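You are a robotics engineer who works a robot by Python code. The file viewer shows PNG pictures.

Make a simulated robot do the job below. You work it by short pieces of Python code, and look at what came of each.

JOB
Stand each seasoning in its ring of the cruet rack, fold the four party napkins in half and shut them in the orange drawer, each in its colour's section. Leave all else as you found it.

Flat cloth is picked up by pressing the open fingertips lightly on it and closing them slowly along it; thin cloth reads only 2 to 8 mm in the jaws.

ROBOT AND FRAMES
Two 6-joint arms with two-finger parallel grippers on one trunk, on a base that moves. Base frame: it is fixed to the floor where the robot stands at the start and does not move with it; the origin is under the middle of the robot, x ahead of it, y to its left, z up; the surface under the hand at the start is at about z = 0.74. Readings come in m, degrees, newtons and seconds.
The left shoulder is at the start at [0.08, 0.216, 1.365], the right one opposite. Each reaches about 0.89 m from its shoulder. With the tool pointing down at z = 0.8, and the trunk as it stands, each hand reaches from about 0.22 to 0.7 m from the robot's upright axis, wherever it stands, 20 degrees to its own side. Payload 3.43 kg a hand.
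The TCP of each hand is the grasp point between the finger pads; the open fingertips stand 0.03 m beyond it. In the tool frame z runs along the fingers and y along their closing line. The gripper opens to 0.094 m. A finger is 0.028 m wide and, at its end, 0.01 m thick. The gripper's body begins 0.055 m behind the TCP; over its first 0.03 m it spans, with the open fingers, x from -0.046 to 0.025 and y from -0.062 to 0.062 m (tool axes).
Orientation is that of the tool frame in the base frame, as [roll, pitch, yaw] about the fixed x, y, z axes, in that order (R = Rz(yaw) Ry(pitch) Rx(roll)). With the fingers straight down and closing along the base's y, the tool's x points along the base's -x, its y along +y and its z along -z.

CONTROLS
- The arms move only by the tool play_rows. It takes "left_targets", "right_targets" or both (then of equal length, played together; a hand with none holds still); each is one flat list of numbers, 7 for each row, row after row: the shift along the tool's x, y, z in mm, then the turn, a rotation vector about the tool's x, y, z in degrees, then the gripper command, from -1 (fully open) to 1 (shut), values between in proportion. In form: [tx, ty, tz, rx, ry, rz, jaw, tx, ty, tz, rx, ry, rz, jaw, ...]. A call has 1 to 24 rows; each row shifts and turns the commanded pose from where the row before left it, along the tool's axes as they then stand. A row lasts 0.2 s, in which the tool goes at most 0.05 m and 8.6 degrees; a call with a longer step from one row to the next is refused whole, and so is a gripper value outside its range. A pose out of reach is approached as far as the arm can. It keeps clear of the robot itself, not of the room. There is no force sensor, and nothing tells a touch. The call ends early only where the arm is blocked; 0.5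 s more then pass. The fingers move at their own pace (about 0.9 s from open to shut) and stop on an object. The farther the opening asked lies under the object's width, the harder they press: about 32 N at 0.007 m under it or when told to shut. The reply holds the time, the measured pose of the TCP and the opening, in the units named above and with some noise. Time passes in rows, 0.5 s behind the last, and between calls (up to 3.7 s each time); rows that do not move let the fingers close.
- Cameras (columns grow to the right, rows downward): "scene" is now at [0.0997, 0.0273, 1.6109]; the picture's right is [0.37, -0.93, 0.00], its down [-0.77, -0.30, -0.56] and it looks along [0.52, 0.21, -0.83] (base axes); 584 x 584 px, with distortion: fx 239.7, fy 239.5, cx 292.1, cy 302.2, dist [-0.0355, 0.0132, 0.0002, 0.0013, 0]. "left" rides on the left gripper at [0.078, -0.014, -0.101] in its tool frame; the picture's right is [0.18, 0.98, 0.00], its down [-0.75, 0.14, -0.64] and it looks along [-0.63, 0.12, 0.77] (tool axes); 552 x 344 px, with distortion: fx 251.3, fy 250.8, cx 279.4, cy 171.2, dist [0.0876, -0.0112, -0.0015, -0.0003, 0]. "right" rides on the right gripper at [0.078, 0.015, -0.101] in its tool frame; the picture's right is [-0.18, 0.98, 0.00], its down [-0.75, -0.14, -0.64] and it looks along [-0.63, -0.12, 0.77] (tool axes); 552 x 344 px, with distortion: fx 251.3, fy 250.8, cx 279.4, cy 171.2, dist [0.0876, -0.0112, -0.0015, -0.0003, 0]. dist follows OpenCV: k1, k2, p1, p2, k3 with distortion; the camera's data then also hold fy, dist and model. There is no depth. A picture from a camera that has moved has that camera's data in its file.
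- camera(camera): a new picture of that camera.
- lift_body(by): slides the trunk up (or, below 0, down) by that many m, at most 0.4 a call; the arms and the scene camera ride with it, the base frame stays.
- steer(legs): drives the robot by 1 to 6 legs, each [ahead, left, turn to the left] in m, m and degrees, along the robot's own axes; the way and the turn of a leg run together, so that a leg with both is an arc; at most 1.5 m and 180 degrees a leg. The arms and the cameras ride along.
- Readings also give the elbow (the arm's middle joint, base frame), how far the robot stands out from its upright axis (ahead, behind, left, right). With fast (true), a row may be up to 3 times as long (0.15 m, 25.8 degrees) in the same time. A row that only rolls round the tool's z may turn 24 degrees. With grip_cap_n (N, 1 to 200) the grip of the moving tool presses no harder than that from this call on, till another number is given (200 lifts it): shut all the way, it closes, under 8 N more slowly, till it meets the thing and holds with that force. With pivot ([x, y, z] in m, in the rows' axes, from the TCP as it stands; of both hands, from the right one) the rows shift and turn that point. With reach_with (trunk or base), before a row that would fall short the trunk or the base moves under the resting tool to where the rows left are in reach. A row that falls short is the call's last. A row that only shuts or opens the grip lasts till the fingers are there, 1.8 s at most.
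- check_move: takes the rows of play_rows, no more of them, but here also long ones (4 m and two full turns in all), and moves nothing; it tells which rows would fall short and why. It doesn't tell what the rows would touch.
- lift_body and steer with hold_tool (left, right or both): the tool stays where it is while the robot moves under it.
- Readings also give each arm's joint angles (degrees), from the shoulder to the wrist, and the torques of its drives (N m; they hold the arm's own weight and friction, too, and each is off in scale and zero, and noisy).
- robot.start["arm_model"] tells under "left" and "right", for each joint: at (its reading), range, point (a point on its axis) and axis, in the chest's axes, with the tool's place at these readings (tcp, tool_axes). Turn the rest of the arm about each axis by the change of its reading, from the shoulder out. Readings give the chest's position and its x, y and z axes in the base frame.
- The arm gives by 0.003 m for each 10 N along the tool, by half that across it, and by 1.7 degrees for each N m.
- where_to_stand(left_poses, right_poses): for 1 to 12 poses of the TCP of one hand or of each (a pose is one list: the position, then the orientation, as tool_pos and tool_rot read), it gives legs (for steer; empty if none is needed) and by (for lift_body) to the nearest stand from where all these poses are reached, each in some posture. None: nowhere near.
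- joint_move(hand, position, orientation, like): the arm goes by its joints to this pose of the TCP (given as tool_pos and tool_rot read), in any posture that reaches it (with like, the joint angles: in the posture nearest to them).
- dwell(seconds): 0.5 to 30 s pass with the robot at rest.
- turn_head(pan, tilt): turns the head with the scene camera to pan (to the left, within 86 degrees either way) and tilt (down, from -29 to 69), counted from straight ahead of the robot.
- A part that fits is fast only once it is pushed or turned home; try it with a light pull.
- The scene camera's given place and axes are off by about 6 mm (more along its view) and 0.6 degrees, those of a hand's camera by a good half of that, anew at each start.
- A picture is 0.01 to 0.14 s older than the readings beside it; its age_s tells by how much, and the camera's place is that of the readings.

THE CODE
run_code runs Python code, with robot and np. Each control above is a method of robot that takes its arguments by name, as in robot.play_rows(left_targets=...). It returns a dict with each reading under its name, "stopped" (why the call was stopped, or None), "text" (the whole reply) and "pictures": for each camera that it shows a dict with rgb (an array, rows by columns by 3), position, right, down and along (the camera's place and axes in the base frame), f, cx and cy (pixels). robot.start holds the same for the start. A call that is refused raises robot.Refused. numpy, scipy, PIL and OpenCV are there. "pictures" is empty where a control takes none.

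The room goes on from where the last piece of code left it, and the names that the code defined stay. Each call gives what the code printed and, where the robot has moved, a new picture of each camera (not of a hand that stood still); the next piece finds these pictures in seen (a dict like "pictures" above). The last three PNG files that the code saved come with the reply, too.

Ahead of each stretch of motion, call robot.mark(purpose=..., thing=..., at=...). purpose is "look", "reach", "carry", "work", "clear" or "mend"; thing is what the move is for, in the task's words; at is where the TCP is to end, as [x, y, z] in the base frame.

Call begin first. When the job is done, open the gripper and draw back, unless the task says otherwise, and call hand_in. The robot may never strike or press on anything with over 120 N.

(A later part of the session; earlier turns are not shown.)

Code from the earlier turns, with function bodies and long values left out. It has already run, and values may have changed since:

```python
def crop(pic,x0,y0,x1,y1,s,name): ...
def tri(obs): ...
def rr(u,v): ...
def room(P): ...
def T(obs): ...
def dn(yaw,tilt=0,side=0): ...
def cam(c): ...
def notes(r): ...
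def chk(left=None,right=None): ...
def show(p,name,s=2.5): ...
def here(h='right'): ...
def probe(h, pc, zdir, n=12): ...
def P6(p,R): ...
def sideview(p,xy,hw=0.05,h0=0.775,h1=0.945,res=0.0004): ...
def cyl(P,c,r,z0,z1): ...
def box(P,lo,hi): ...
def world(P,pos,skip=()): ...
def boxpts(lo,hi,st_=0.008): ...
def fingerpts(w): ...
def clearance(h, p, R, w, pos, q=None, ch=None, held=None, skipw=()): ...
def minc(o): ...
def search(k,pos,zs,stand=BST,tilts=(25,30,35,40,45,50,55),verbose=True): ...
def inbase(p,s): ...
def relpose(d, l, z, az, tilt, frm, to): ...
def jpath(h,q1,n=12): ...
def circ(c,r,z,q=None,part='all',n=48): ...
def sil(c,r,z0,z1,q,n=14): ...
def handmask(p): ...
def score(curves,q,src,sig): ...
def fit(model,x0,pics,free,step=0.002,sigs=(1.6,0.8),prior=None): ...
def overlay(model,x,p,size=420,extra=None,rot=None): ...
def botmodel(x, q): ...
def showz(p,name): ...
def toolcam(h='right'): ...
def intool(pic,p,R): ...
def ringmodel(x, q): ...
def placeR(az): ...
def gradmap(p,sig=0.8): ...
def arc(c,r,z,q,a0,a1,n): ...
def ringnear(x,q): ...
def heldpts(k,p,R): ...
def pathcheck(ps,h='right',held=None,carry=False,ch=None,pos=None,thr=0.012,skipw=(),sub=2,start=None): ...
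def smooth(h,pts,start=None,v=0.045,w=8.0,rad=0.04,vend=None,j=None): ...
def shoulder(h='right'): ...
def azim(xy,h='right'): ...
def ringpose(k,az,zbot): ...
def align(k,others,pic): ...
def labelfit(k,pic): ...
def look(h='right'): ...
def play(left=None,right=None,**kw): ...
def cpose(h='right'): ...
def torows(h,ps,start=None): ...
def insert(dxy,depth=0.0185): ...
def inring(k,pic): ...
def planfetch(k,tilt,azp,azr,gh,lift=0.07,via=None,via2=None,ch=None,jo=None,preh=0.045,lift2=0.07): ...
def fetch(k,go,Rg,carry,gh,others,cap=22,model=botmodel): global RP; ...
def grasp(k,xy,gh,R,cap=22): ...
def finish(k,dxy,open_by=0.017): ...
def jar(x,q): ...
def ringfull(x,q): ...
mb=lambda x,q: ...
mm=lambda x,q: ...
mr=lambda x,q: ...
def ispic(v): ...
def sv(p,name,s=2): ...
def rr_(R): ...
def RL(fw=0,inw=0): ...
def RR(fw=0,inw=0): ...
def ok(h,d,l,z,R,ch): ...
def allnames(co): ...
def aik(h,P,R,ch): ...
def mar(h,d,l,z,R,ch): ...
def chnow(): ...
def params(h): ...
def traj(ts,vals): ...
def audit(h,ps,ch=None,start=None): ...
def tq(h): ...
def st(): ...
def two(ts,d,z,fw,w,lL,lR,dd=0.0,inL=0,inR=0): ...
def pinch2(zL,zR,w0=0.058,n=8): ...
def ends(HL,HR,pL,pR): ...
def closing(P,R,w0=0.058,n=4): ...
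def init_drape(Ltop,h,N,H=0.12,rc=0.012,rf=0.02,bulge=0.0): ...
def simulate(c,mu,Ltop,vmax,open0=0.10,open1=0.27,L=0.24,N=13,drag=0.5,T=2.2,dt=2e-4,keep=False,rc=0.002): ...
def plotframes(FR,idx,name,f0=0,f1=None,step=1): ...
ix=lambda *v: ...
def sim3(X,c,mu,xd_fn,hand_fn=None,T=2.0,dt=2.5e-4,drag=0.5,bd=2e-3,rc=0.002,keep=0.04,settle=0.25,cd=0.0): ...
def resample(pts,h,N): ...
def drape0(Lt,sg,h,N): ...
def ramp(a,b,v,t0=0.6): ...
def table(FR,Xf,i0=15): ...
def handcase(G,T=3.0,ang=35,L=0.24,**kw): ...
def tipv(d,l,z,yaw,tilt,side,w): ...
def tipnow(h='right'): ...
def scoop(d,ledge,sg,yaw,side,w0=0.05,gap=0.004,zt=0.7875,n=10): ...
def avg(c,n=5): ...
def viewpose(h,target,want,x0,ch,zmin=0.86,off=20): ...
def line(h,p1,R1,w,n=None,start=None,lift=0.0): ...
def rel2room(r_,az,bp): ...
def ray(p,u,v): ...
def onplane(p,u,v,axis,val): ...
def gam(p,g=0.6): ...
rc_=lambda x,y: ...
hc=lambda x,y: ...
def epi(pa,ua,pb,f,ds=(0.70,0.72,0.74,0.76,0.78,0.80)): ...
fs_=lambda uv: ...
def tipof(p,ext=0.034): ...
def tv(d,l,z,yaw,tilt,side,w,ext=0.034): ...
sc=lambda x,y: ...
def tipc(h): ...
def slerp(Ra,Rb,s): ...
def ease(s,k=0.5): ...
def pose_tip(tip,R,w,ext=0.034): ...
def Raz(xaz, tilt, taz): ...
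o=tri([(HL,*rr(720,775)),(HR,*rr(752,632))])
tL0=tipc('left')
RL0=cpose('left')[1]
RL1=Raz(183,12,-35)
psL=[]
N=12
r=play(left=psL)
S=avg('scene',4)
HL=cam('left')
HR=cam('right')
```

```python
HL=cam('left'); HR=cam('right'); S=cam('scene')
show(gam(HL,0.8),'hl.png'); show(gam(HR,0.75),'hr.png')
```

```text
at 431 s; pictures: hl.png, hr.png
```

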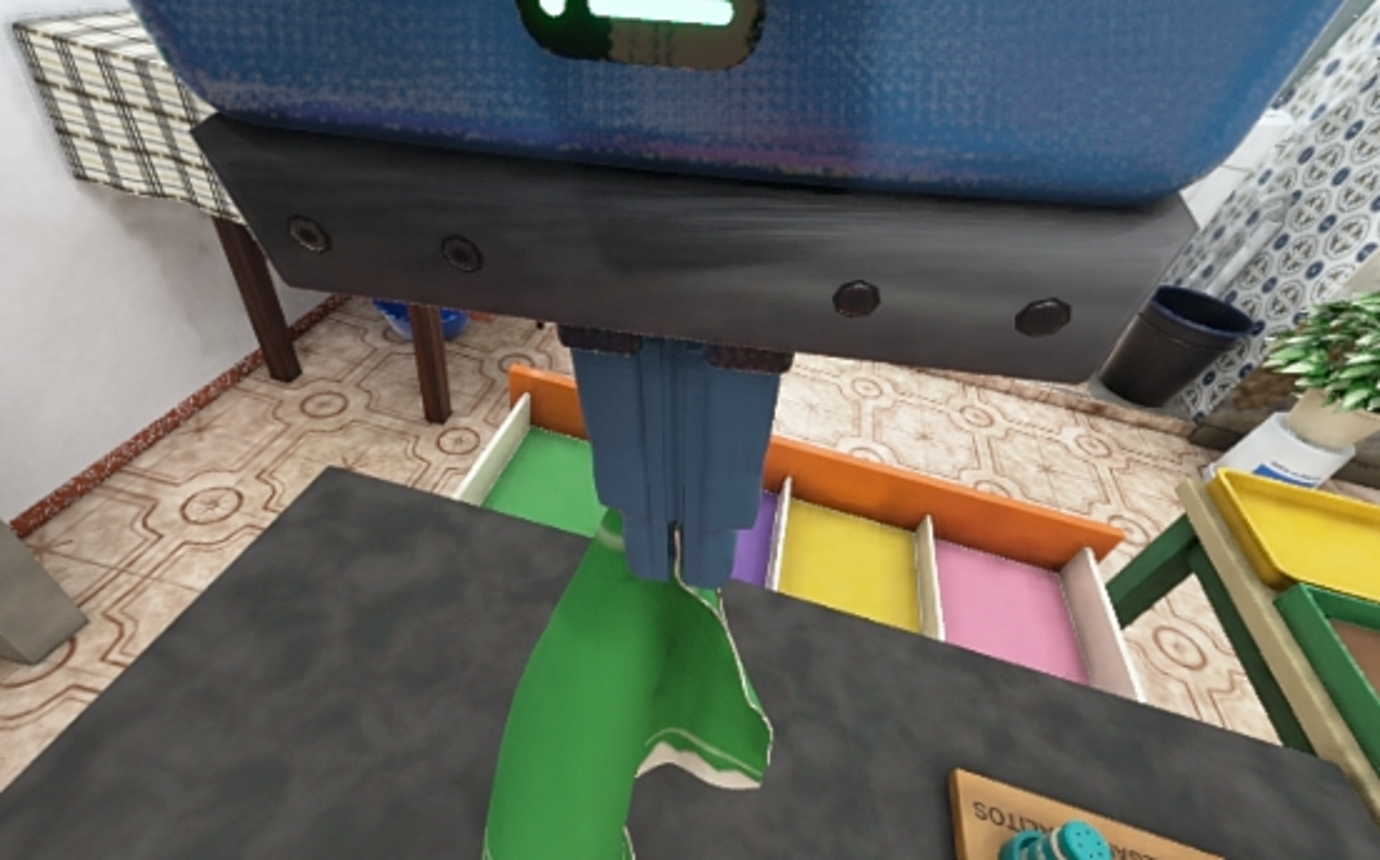

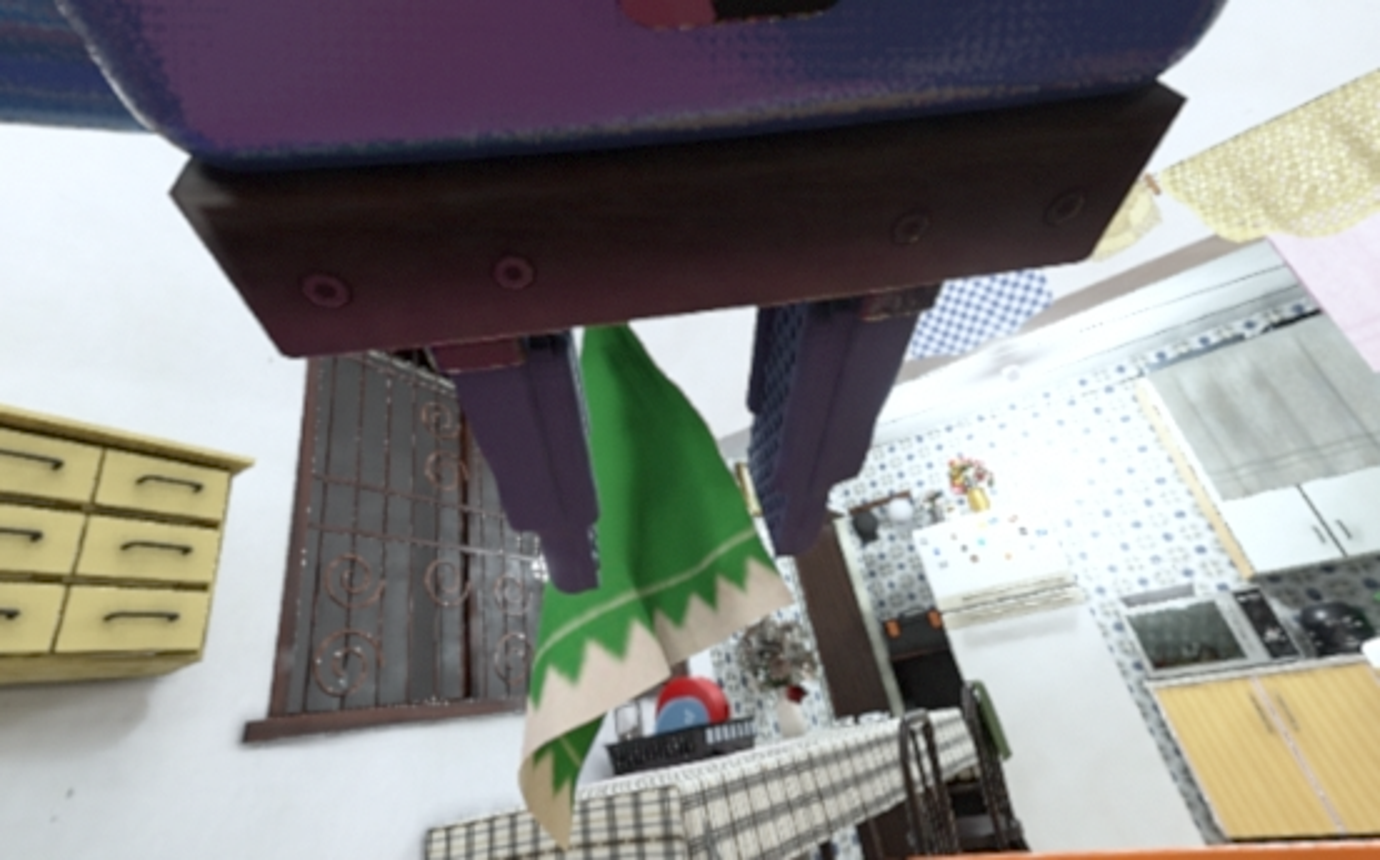

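```python
o=tri([(HL,*rr(759,788)),(HR,*rr(792,600))]); C_=room(o[0]); print('C',C_,o[1:])
o=tri([(HL,*rr(665,765)),(HR,*rr(680,662))]); print('valley',room(o[0]),o[1:])
o=tri([(HL,*rr(770,755)),(HR,*rr(745,505))]); print('edge',room(o[0]),o[1:])
az=42; u=np.array([np.cos(np.radians(az)),np.sin(np.radians(az)),0])
tR0=tipc('right'); pR=list(params('right'))+[0.04]
c0=C_+np.array([0,0.004,0.010])
v1=tv(*(c0-0.05*u+np.array([0,0,0.01])),az,72,0,0.06,0.03); v2=tv(*(c0+0.021*u),az,72,0,0.06,0.03)
psR=traj([0,4,8],[pR,v1,v2]); audit('right',psR); pathcheck(psR,'right',0.05)
```

```text
C [ 0.8571 -0.2879  0.9463] ([array([ 0.8, -0.1]), array([-0.7,  0.4])],)
valley [ 0.8536 -0.2345  0.9333] ([array([ 7.6, -2.8]), array([-7.4,  3.5])],)
edge [ 0.8506 -0.2801  0.9955] ([array([ 2.2, -0.3]), array([-1.6,  1. ])],)
right 8 rows; step 0.038 m 3.0 deg; margin (4.8, 'q4', 7) end q [  8.  35.   0.  53.  70. -63. -82.]
rows 8 ik 0.0 q2min 10 q4min 53.1 q6min -73 {}
at 431 s; pictures: none, as the robot has not moved
```

```python
robot.mark(purpose='mend',thing='green napkin',at=list(psR[-1][0]))
r=play(right=psR); print(r['bad'], st())
HL=cam('left'); HR=cam('right'); S=cam('scene')
crop(S,290,200,370,280,11,'c1.png')
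show(gam(HL,0.8),'hl.png'); show(gam(HR,0.75),'hr.png')
```

```text
False l z 1.1858 w 0.0020 tq [25.99  6.86  0.28] | r z 0.9645 w 0.0595 tq [21.5   6.45  0.29]
at 433 s; pictures: scene, right, c1.png, hl.png, hr.png
```

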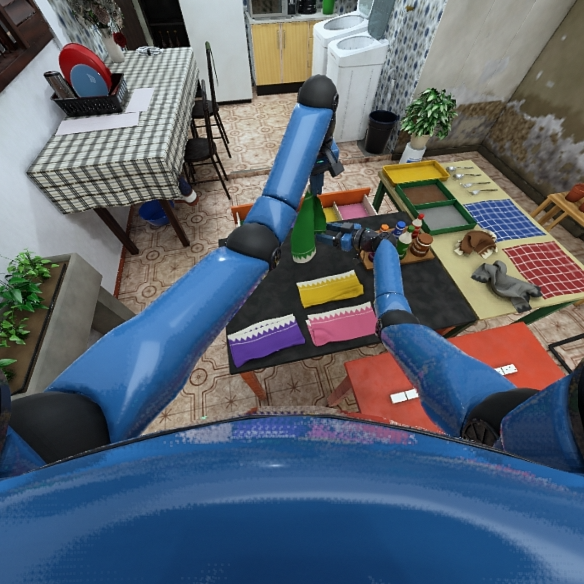

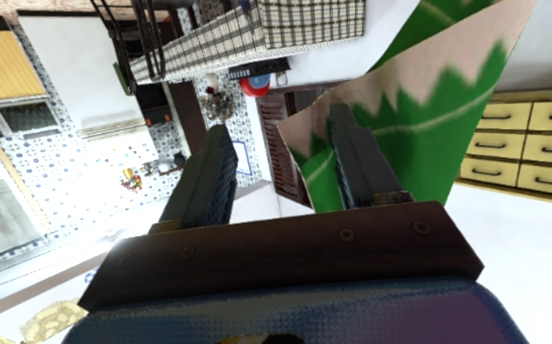

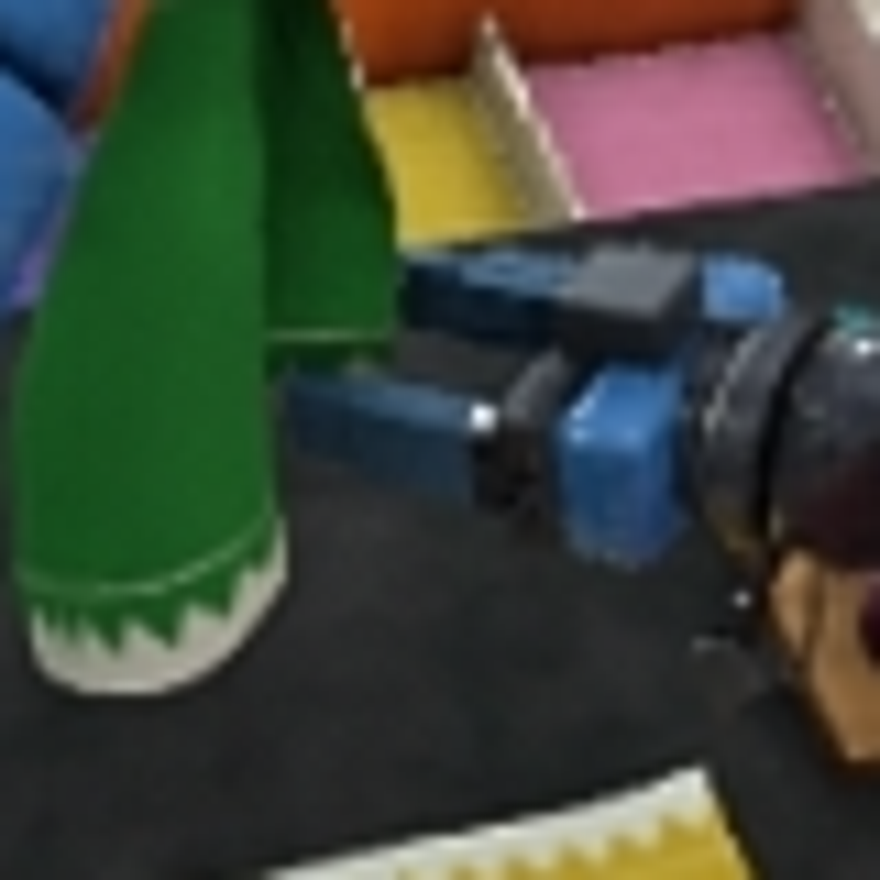

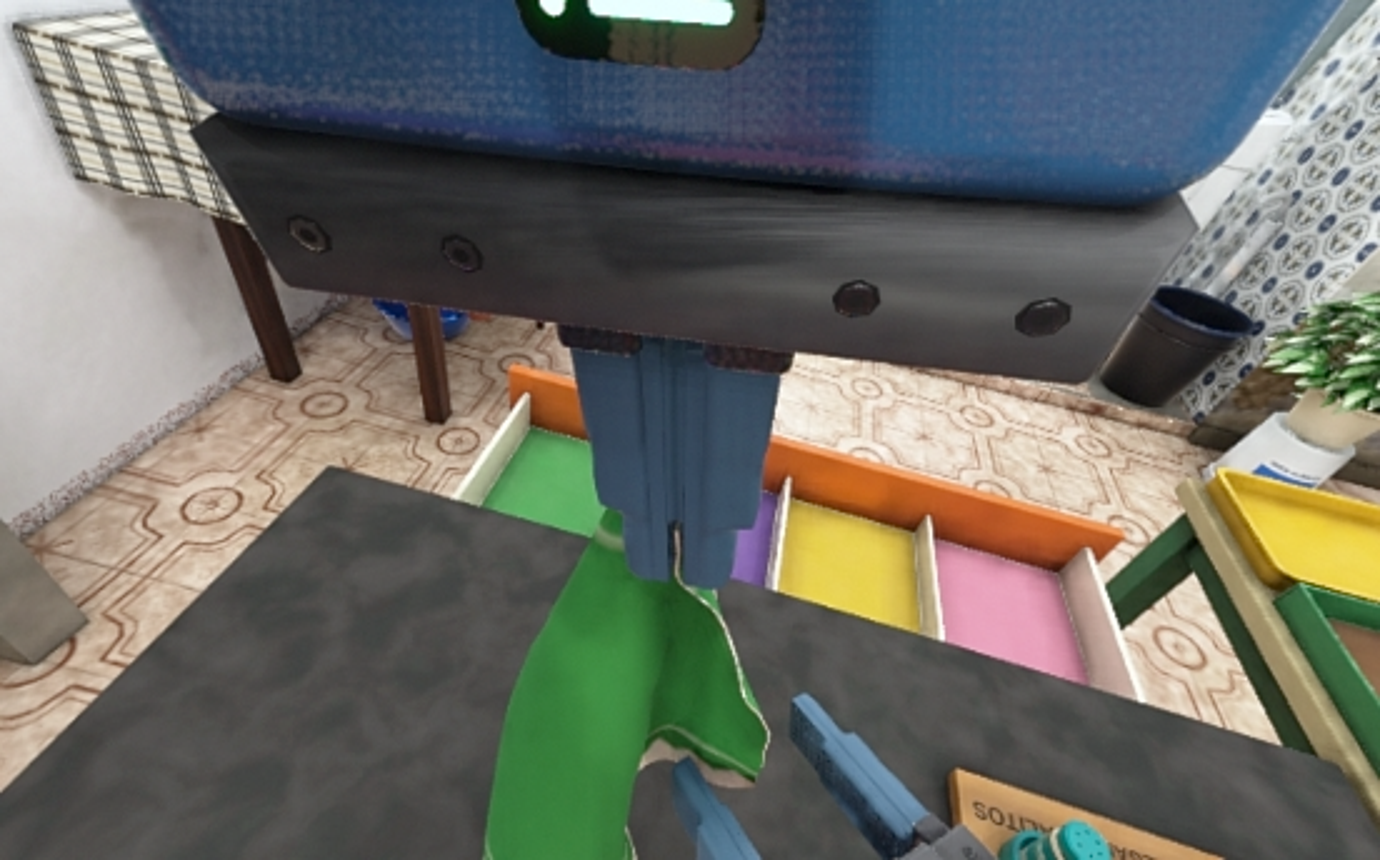

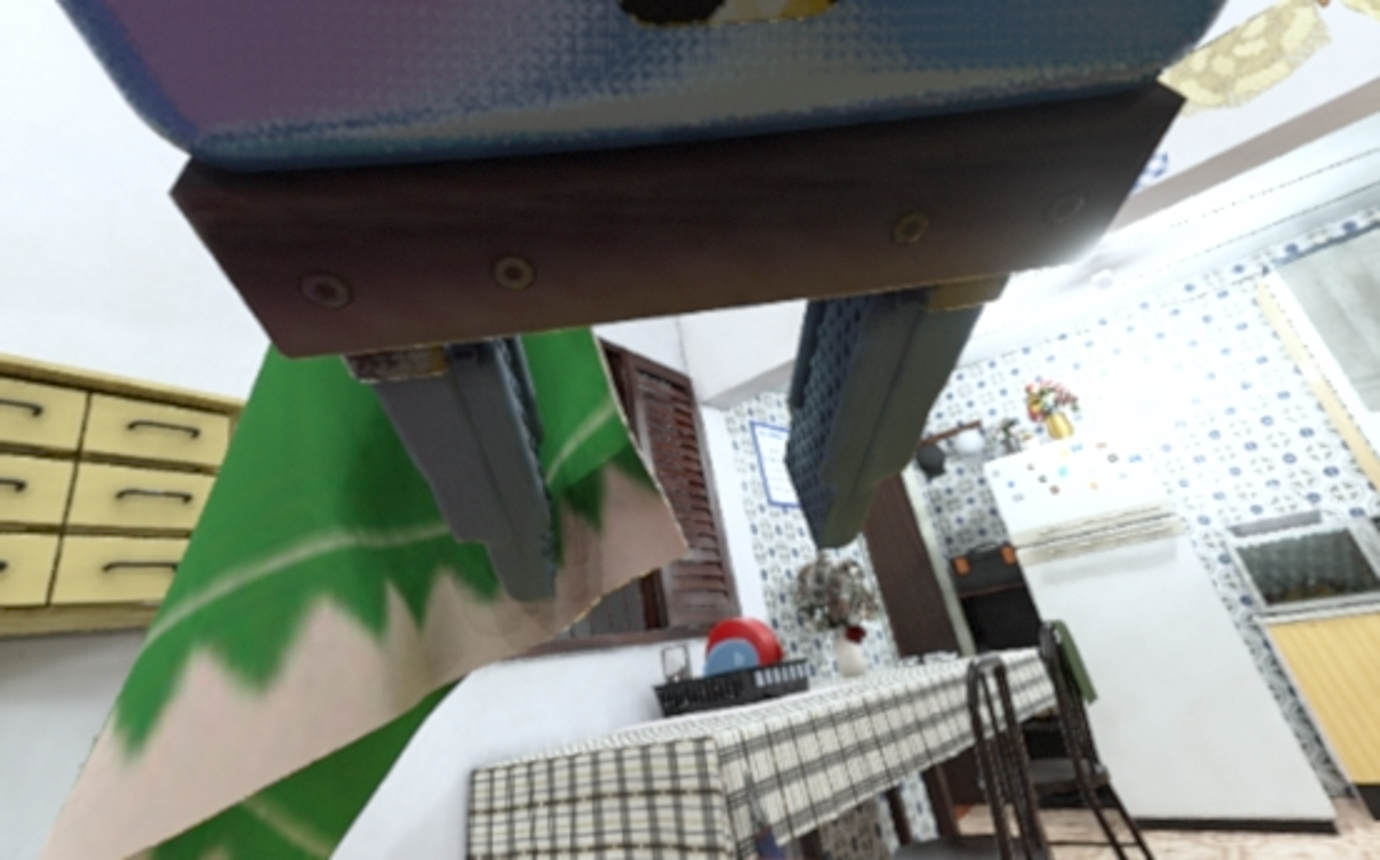

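```python
pR=list(params('right'))+[0.06]
nl=np.array([np.cos(np.radians(132)),np.sin(np.radians(132)),0])
v=list(pR); v[0]+=0.017*nl[0]; v[1]+=0.017*nl[1]; v[6]=0.0
psR=traj([0,5],[pR,v]); psR+= [psR[-1]]
r=play(right=psR); print(r['bad'], st())
HL=cam('left'); HR=cam('right'); S=cam('scene')
crop(S,290,200,370,280,11,'c1.png')
show(gam(HL,0.8),'hl.png'); show(gam(HR,0.75),'hr.png')
print(tipc('left'),tipc('right'),np.linalg.norm(tipc('left')-tipc('right')))
```

```text
False l z 1.1857 w 0.0020 tq [25.93  6.55  0.29] | r z 0.9647 w 0.0105 tq [21.11  6.78  0.23]
[ 0.826 -0.218  1.155] [ 0.8642 -0.2546  0.9551] 0.2067820350030438
at 436 s; pictures: scene, right, c1.png, hl.png, hr.png
```

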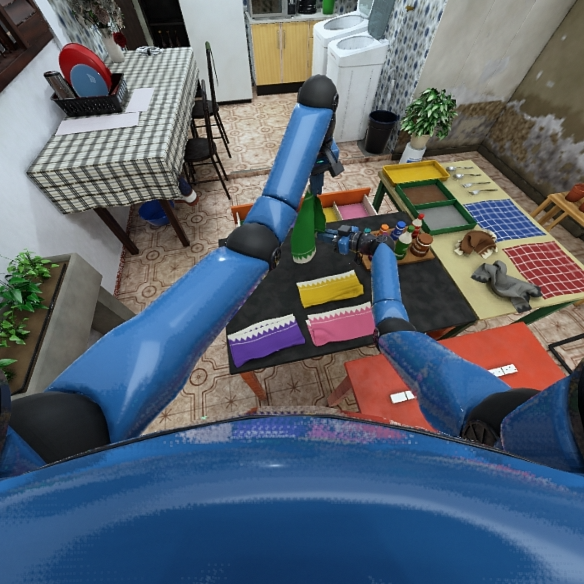

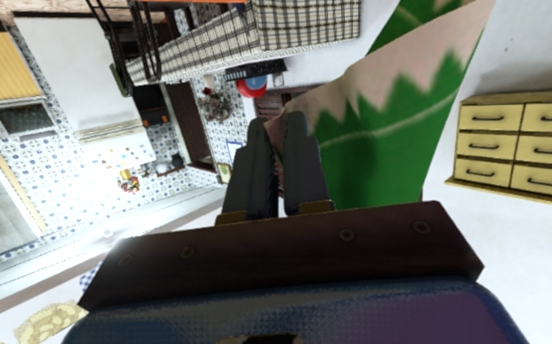

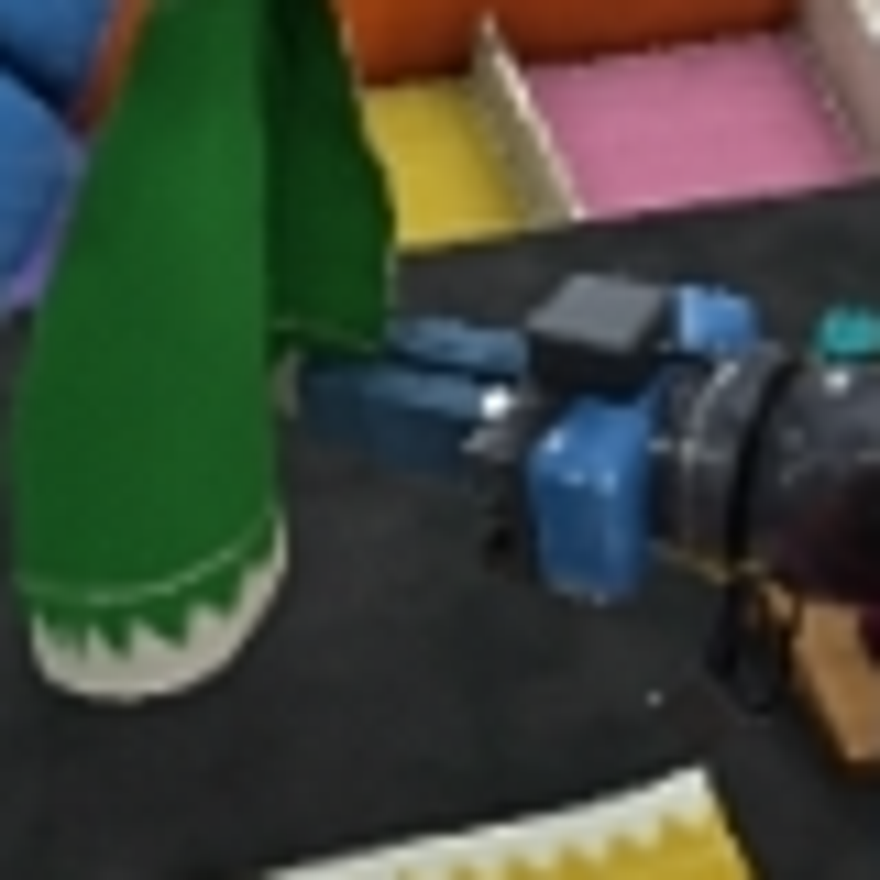

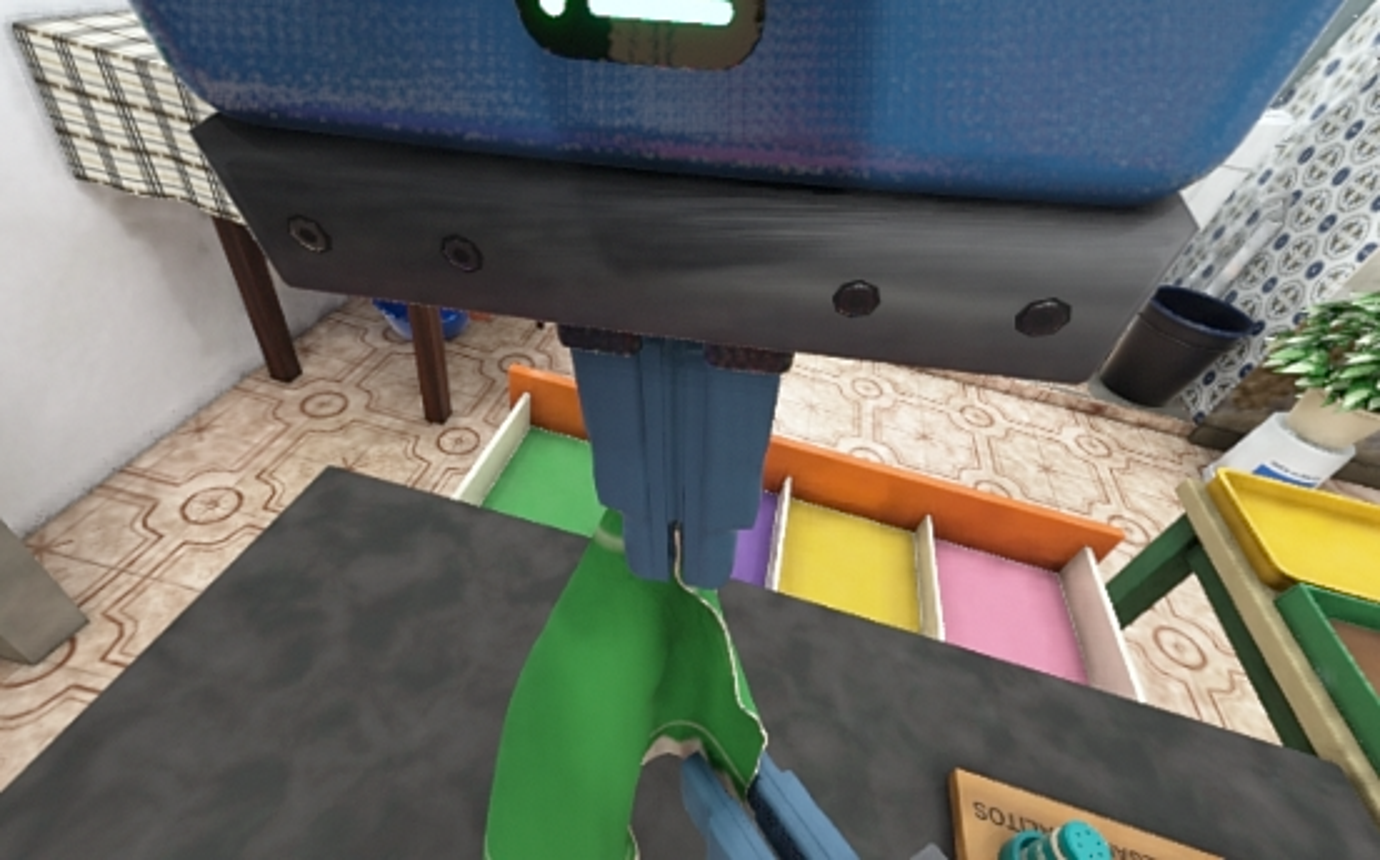

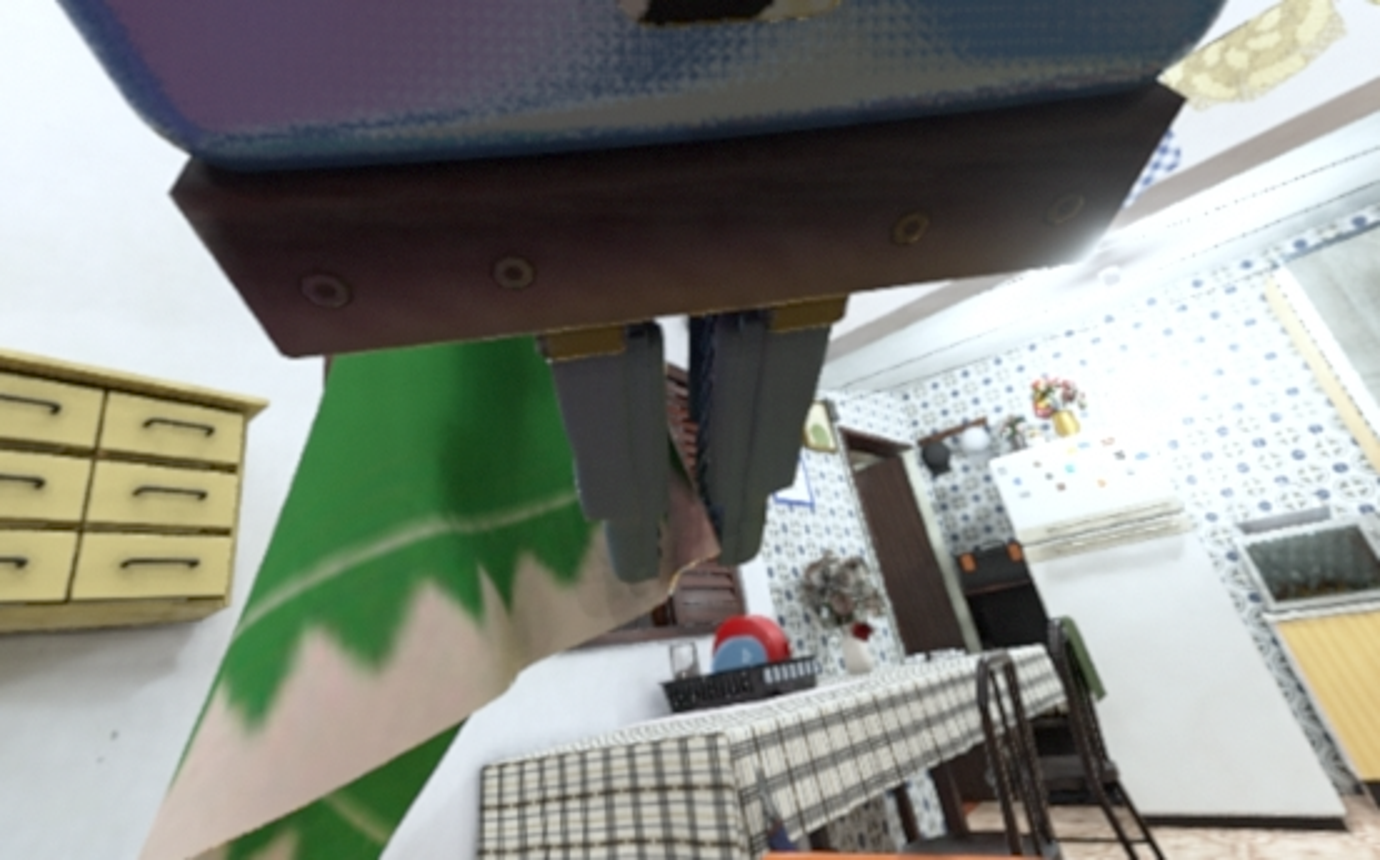

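```python
tL0=tipc('left'); RL0=cpose('left')[1]; tR0=tipc('right'); RR0=cpose('right')[1]
v0=tR0-tL0; d0=np.linalg.norm(v0); u0_=v0/d0; u1_=np.array([0,-1.,0])
om=np.arccos(u0_@u1_)
N=18; psL=[]; psR=[]
RL1=dn(90,-25,-38); RR1=dn(90,5,-40)
for i in range(1,N+1):
    s=ease(i/N,0.5)
    u=(np.sin((1-s)*om)*u0_+np.sin(s*om)*u1_)/np.sin(om)
    tL=tL0+(np.array([0.80,0.095,1.085])-tL0)*np.array([s,s,s**2])
    tR=tL+u*(d0+(0.206-d0)*s)
    Rl=Raz(183+87*s,12+(44-12)*min(1,(s*1.25)**0.7),-35+8*s)
    psL.append(pose_tip(tL,Rl,0)); psR.append(pose_tip(tR,slerp(RR0,RR1,s),0))
audit('left',psL); audit('right',psR); print(chk(left=psL,right=psR))
for i in range(0,N,3): print(np.round(room(psL[i][0]),3),np.round(room(psR[i][0]),3))
```

```text
left 18 rows; step 0.023 m 6.4 deg; margin (1.0, 'q6', 4) end q [   9.   21.    0.  123.   17. -102.  103.]
right 18 rows; step 0.019 m 5.2 deg; margin (12.6, 'q4', 0) end q [-24.  33.   0. 103.  -3. -96. -81.]
every row is in reach
[ 0.818 -0.203  1.188] [ 0.839 -0.275  0.968]
[ 0.81  -0.156  1.184] [ 0.834 -0.268  0.982]
[ 0.802 -0.095  1.175] [ 0.824 -0.252  1.007]
[ 0.794 -0.029  1.159] [ 0.811 -0.224  1.04 ]
[0.786 0.033 1.139] [ 0.797 -0.182  1.074]
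[0.781 0.083 1.119] [ 0.784 -0.138  1.1  ]
at 438 s; pictures: scene, right
```

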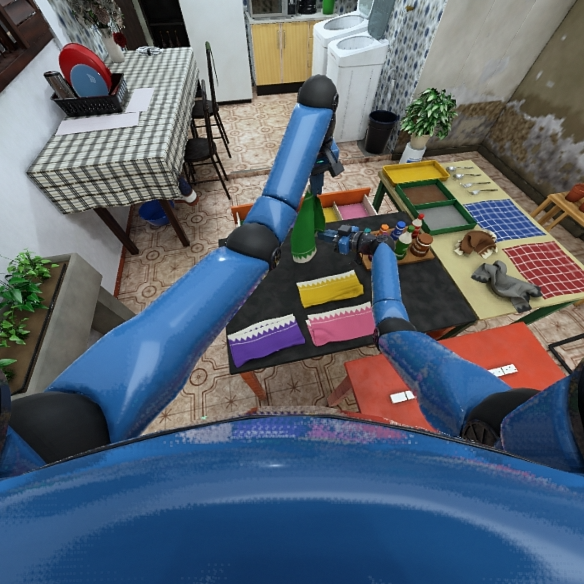

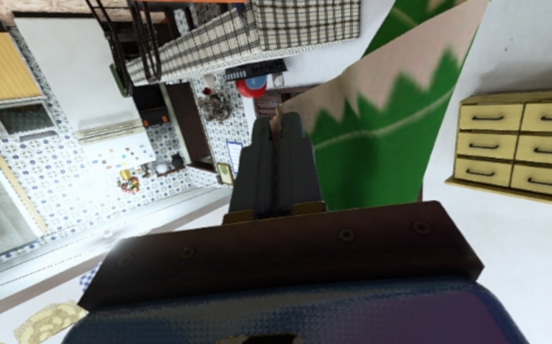

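```python
psL=[]; psR=[]
for i in range(1,N+1):
    s=ease(i/N,0.5)
    u=(np.sin((1-s)*om)*u0_+np.sin(s*om)*u1_)/np.sin(om)
    tL=tL0+(np.array([0.80,0.095,1.085])-tL0)*np.array([s,s,s**1.7])
    tR=tL+u*(d0+(0.206-d0)*s)
    Rl=Raz(183+87*s,12+(44-12)*min(1,(s*1.6)**0.75),-35+8*s)
    psL.append(pose_tip(tL,Rl,0)); psR.append(pose_tip(tR,slerp(RR0,RR1,s),0))
audit('left',psL); audit('right',psR)
robot.mark(purpose='mend',thing='green napkin',at=list(psR[-1][0]))
r=play(left=psL,right=psR); print(r['bad'], st())
S=cam('scene'); HL=cam('left'); HR=cam('right')
crop(S,190,190,330,310,8,'c1.png')
show(gam(HL,0.8),'hl.png'); show(gam(HR,0.75),'hr.png')
```

```text
left 18 rows; step 0.023 m 6.6 deg; margin (2.0, 'q6', 3) end q [   9.   21.    0.  123.   17. -102.  103.]
right 18 rows; step 0.019 m 5.2 deg; margin (12.5, 'q4', 0) end q [-24.  33.   0. 103.  -3. -96. -81.]
False l z 1.1095 w 0.0020 tq [14.66  5.56  0.81] | r z 1.1086 w 0.0019 tq [19.44  5.81  0.81]
at 442 s; pictures: scene, right, left, c1.png, hl.png, hr.png
```

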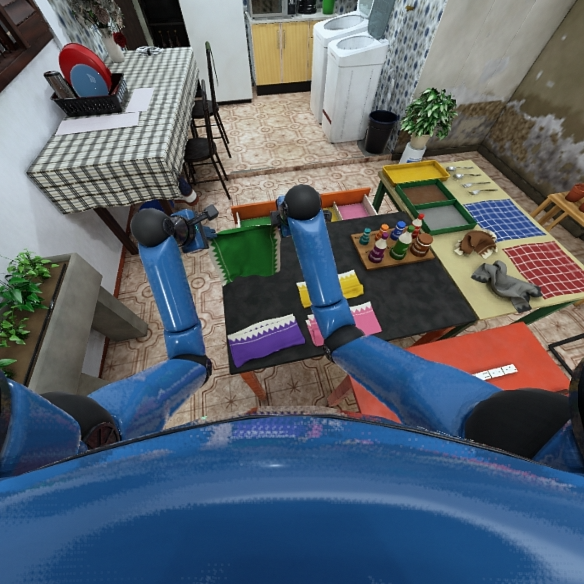

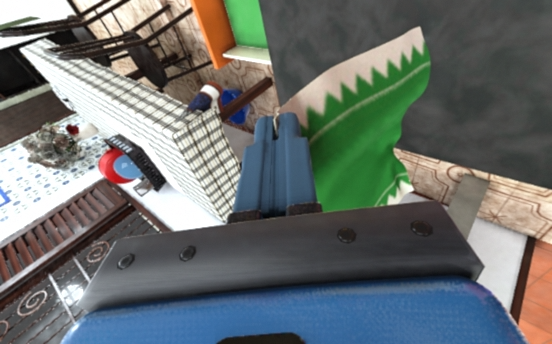

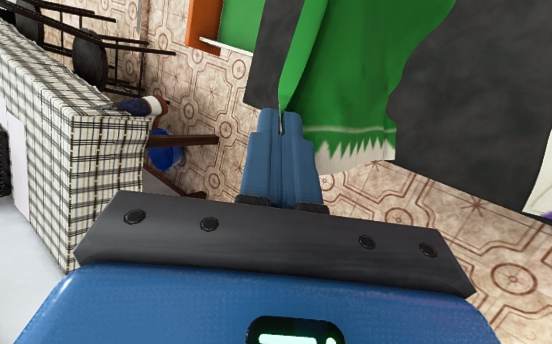

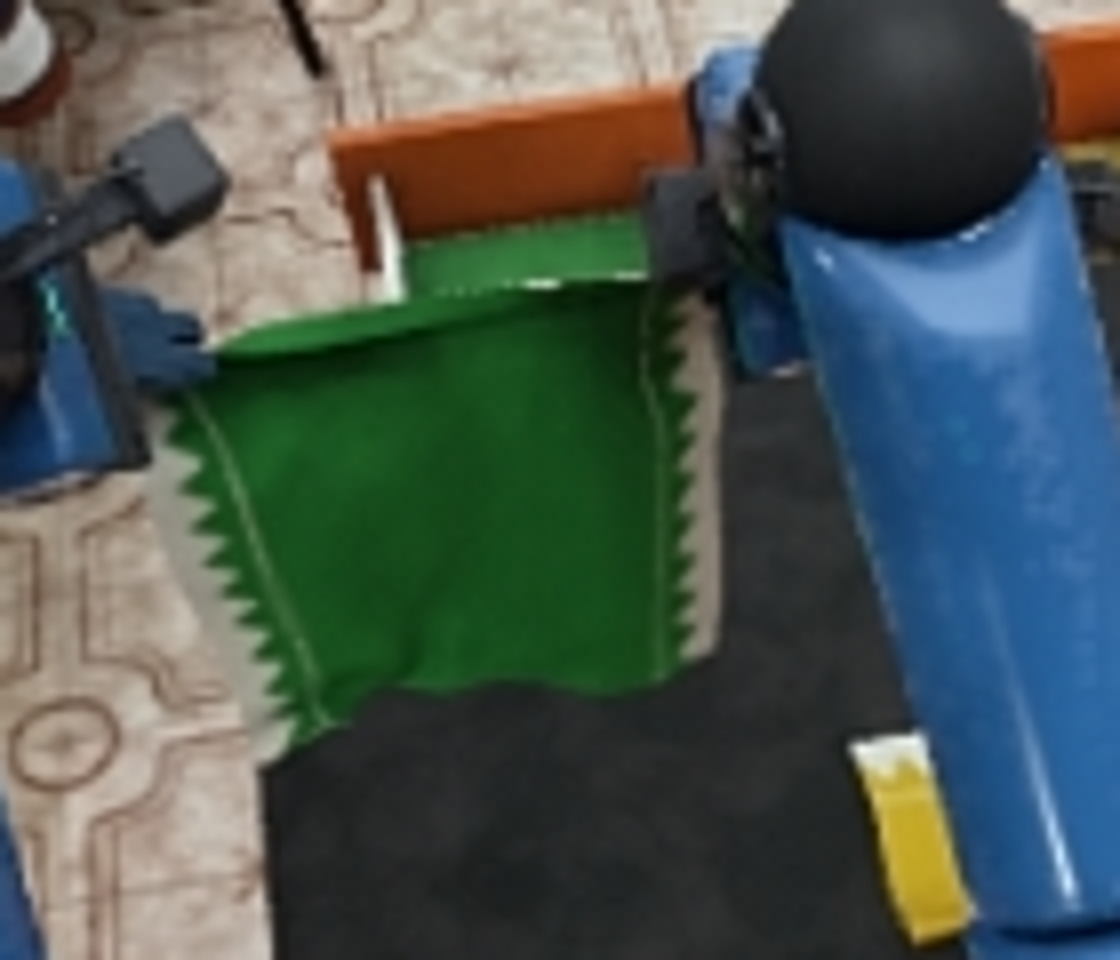

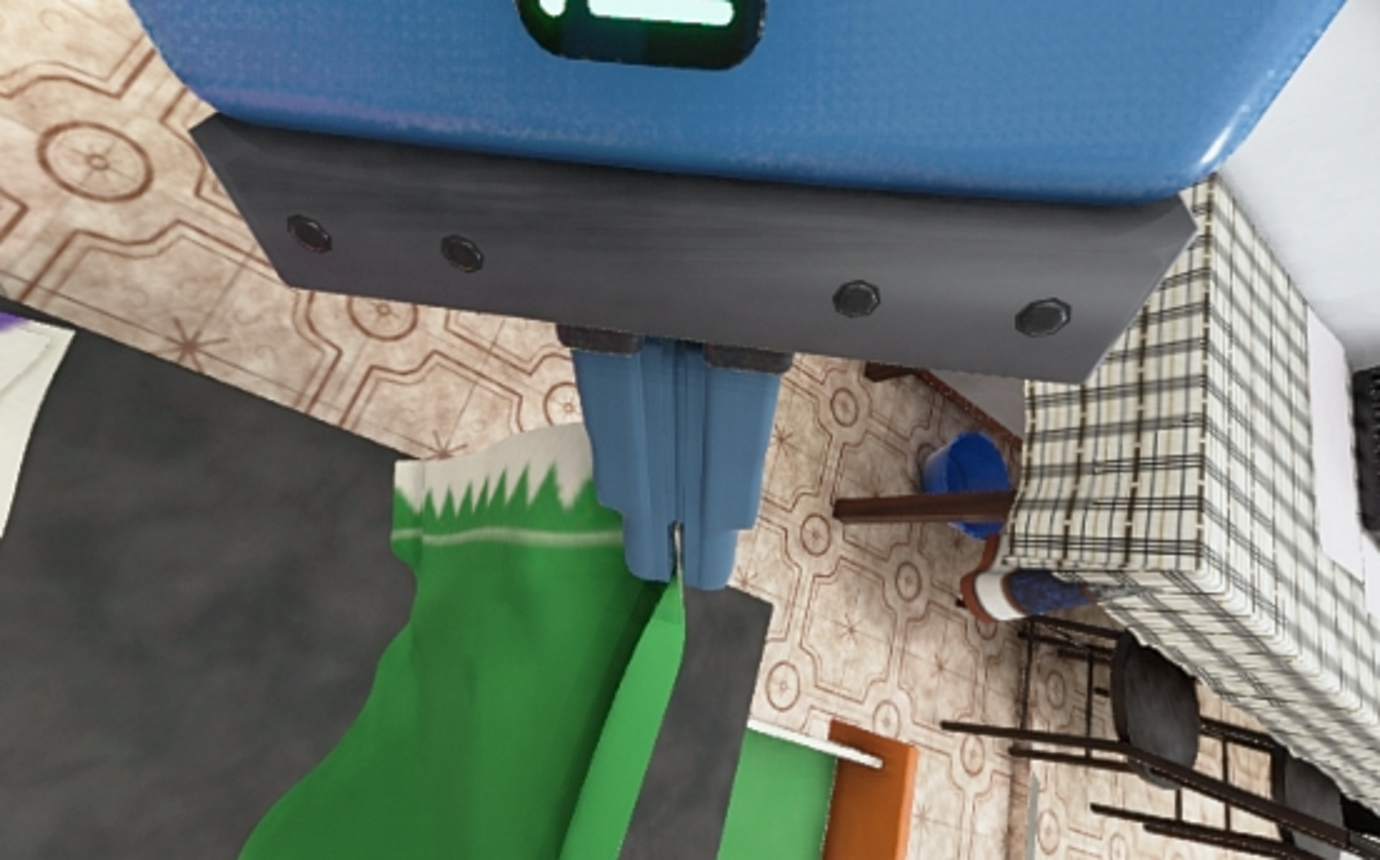

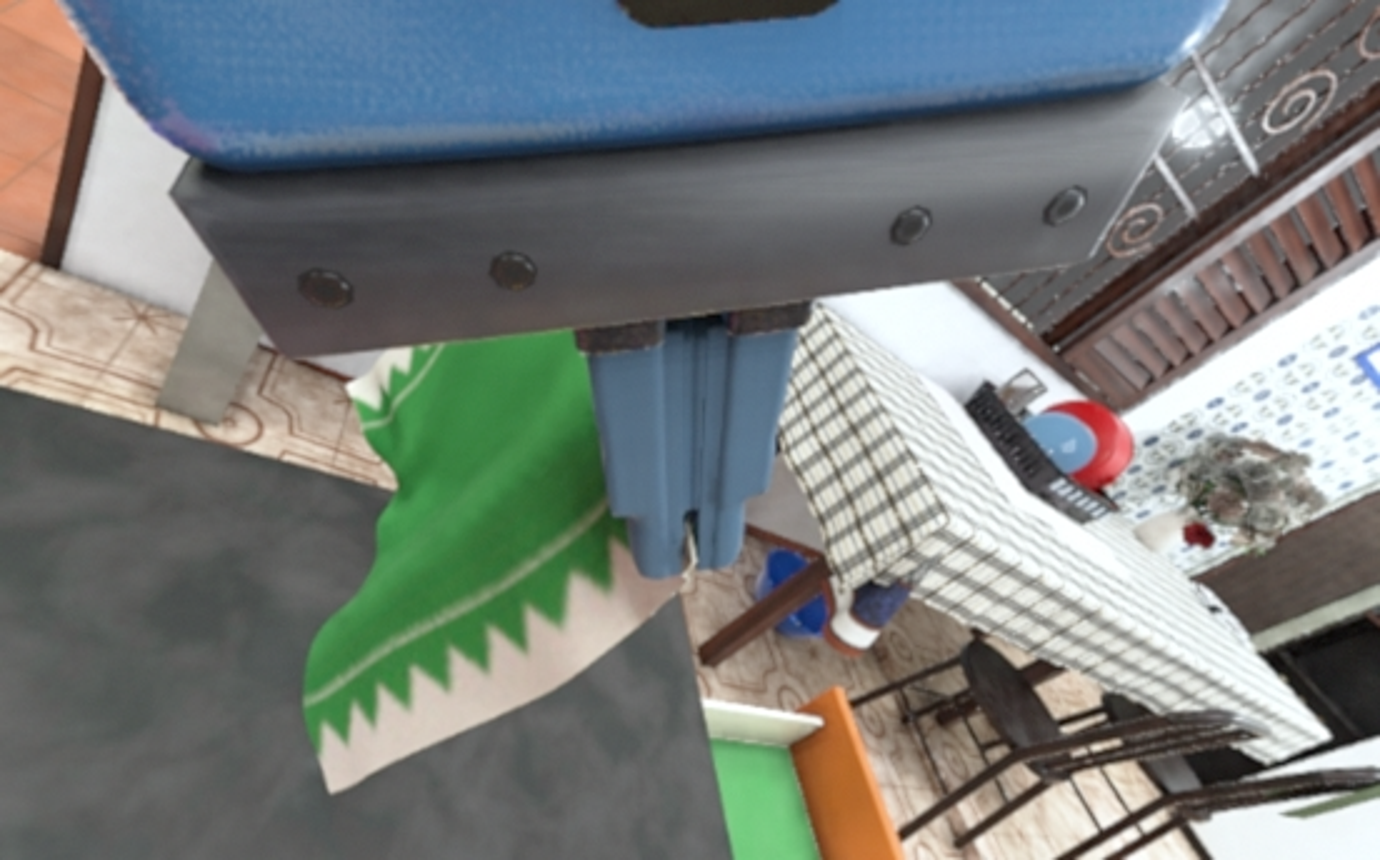

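```python
S=avg('scene',4); HL=cam('left'); HR=cam('right')
crop(S,190,190,330,310,8,'c1.png')
show(gam(HL,0.8),'hl.png'); show(gam(HR,0.75),'hr.png')
print(tipnow('left'),tipnow('right'),tipc('left'),tipc('right'))
```

```text
[0.7982 0.0909 1.0879] [ 0.7962 -0.1134  1.0857] [0.8   0.095 1.085] [ 0.8   -0.111  1.085]
at 443 s; pictures: c1.png, hl.png, hr.png
```

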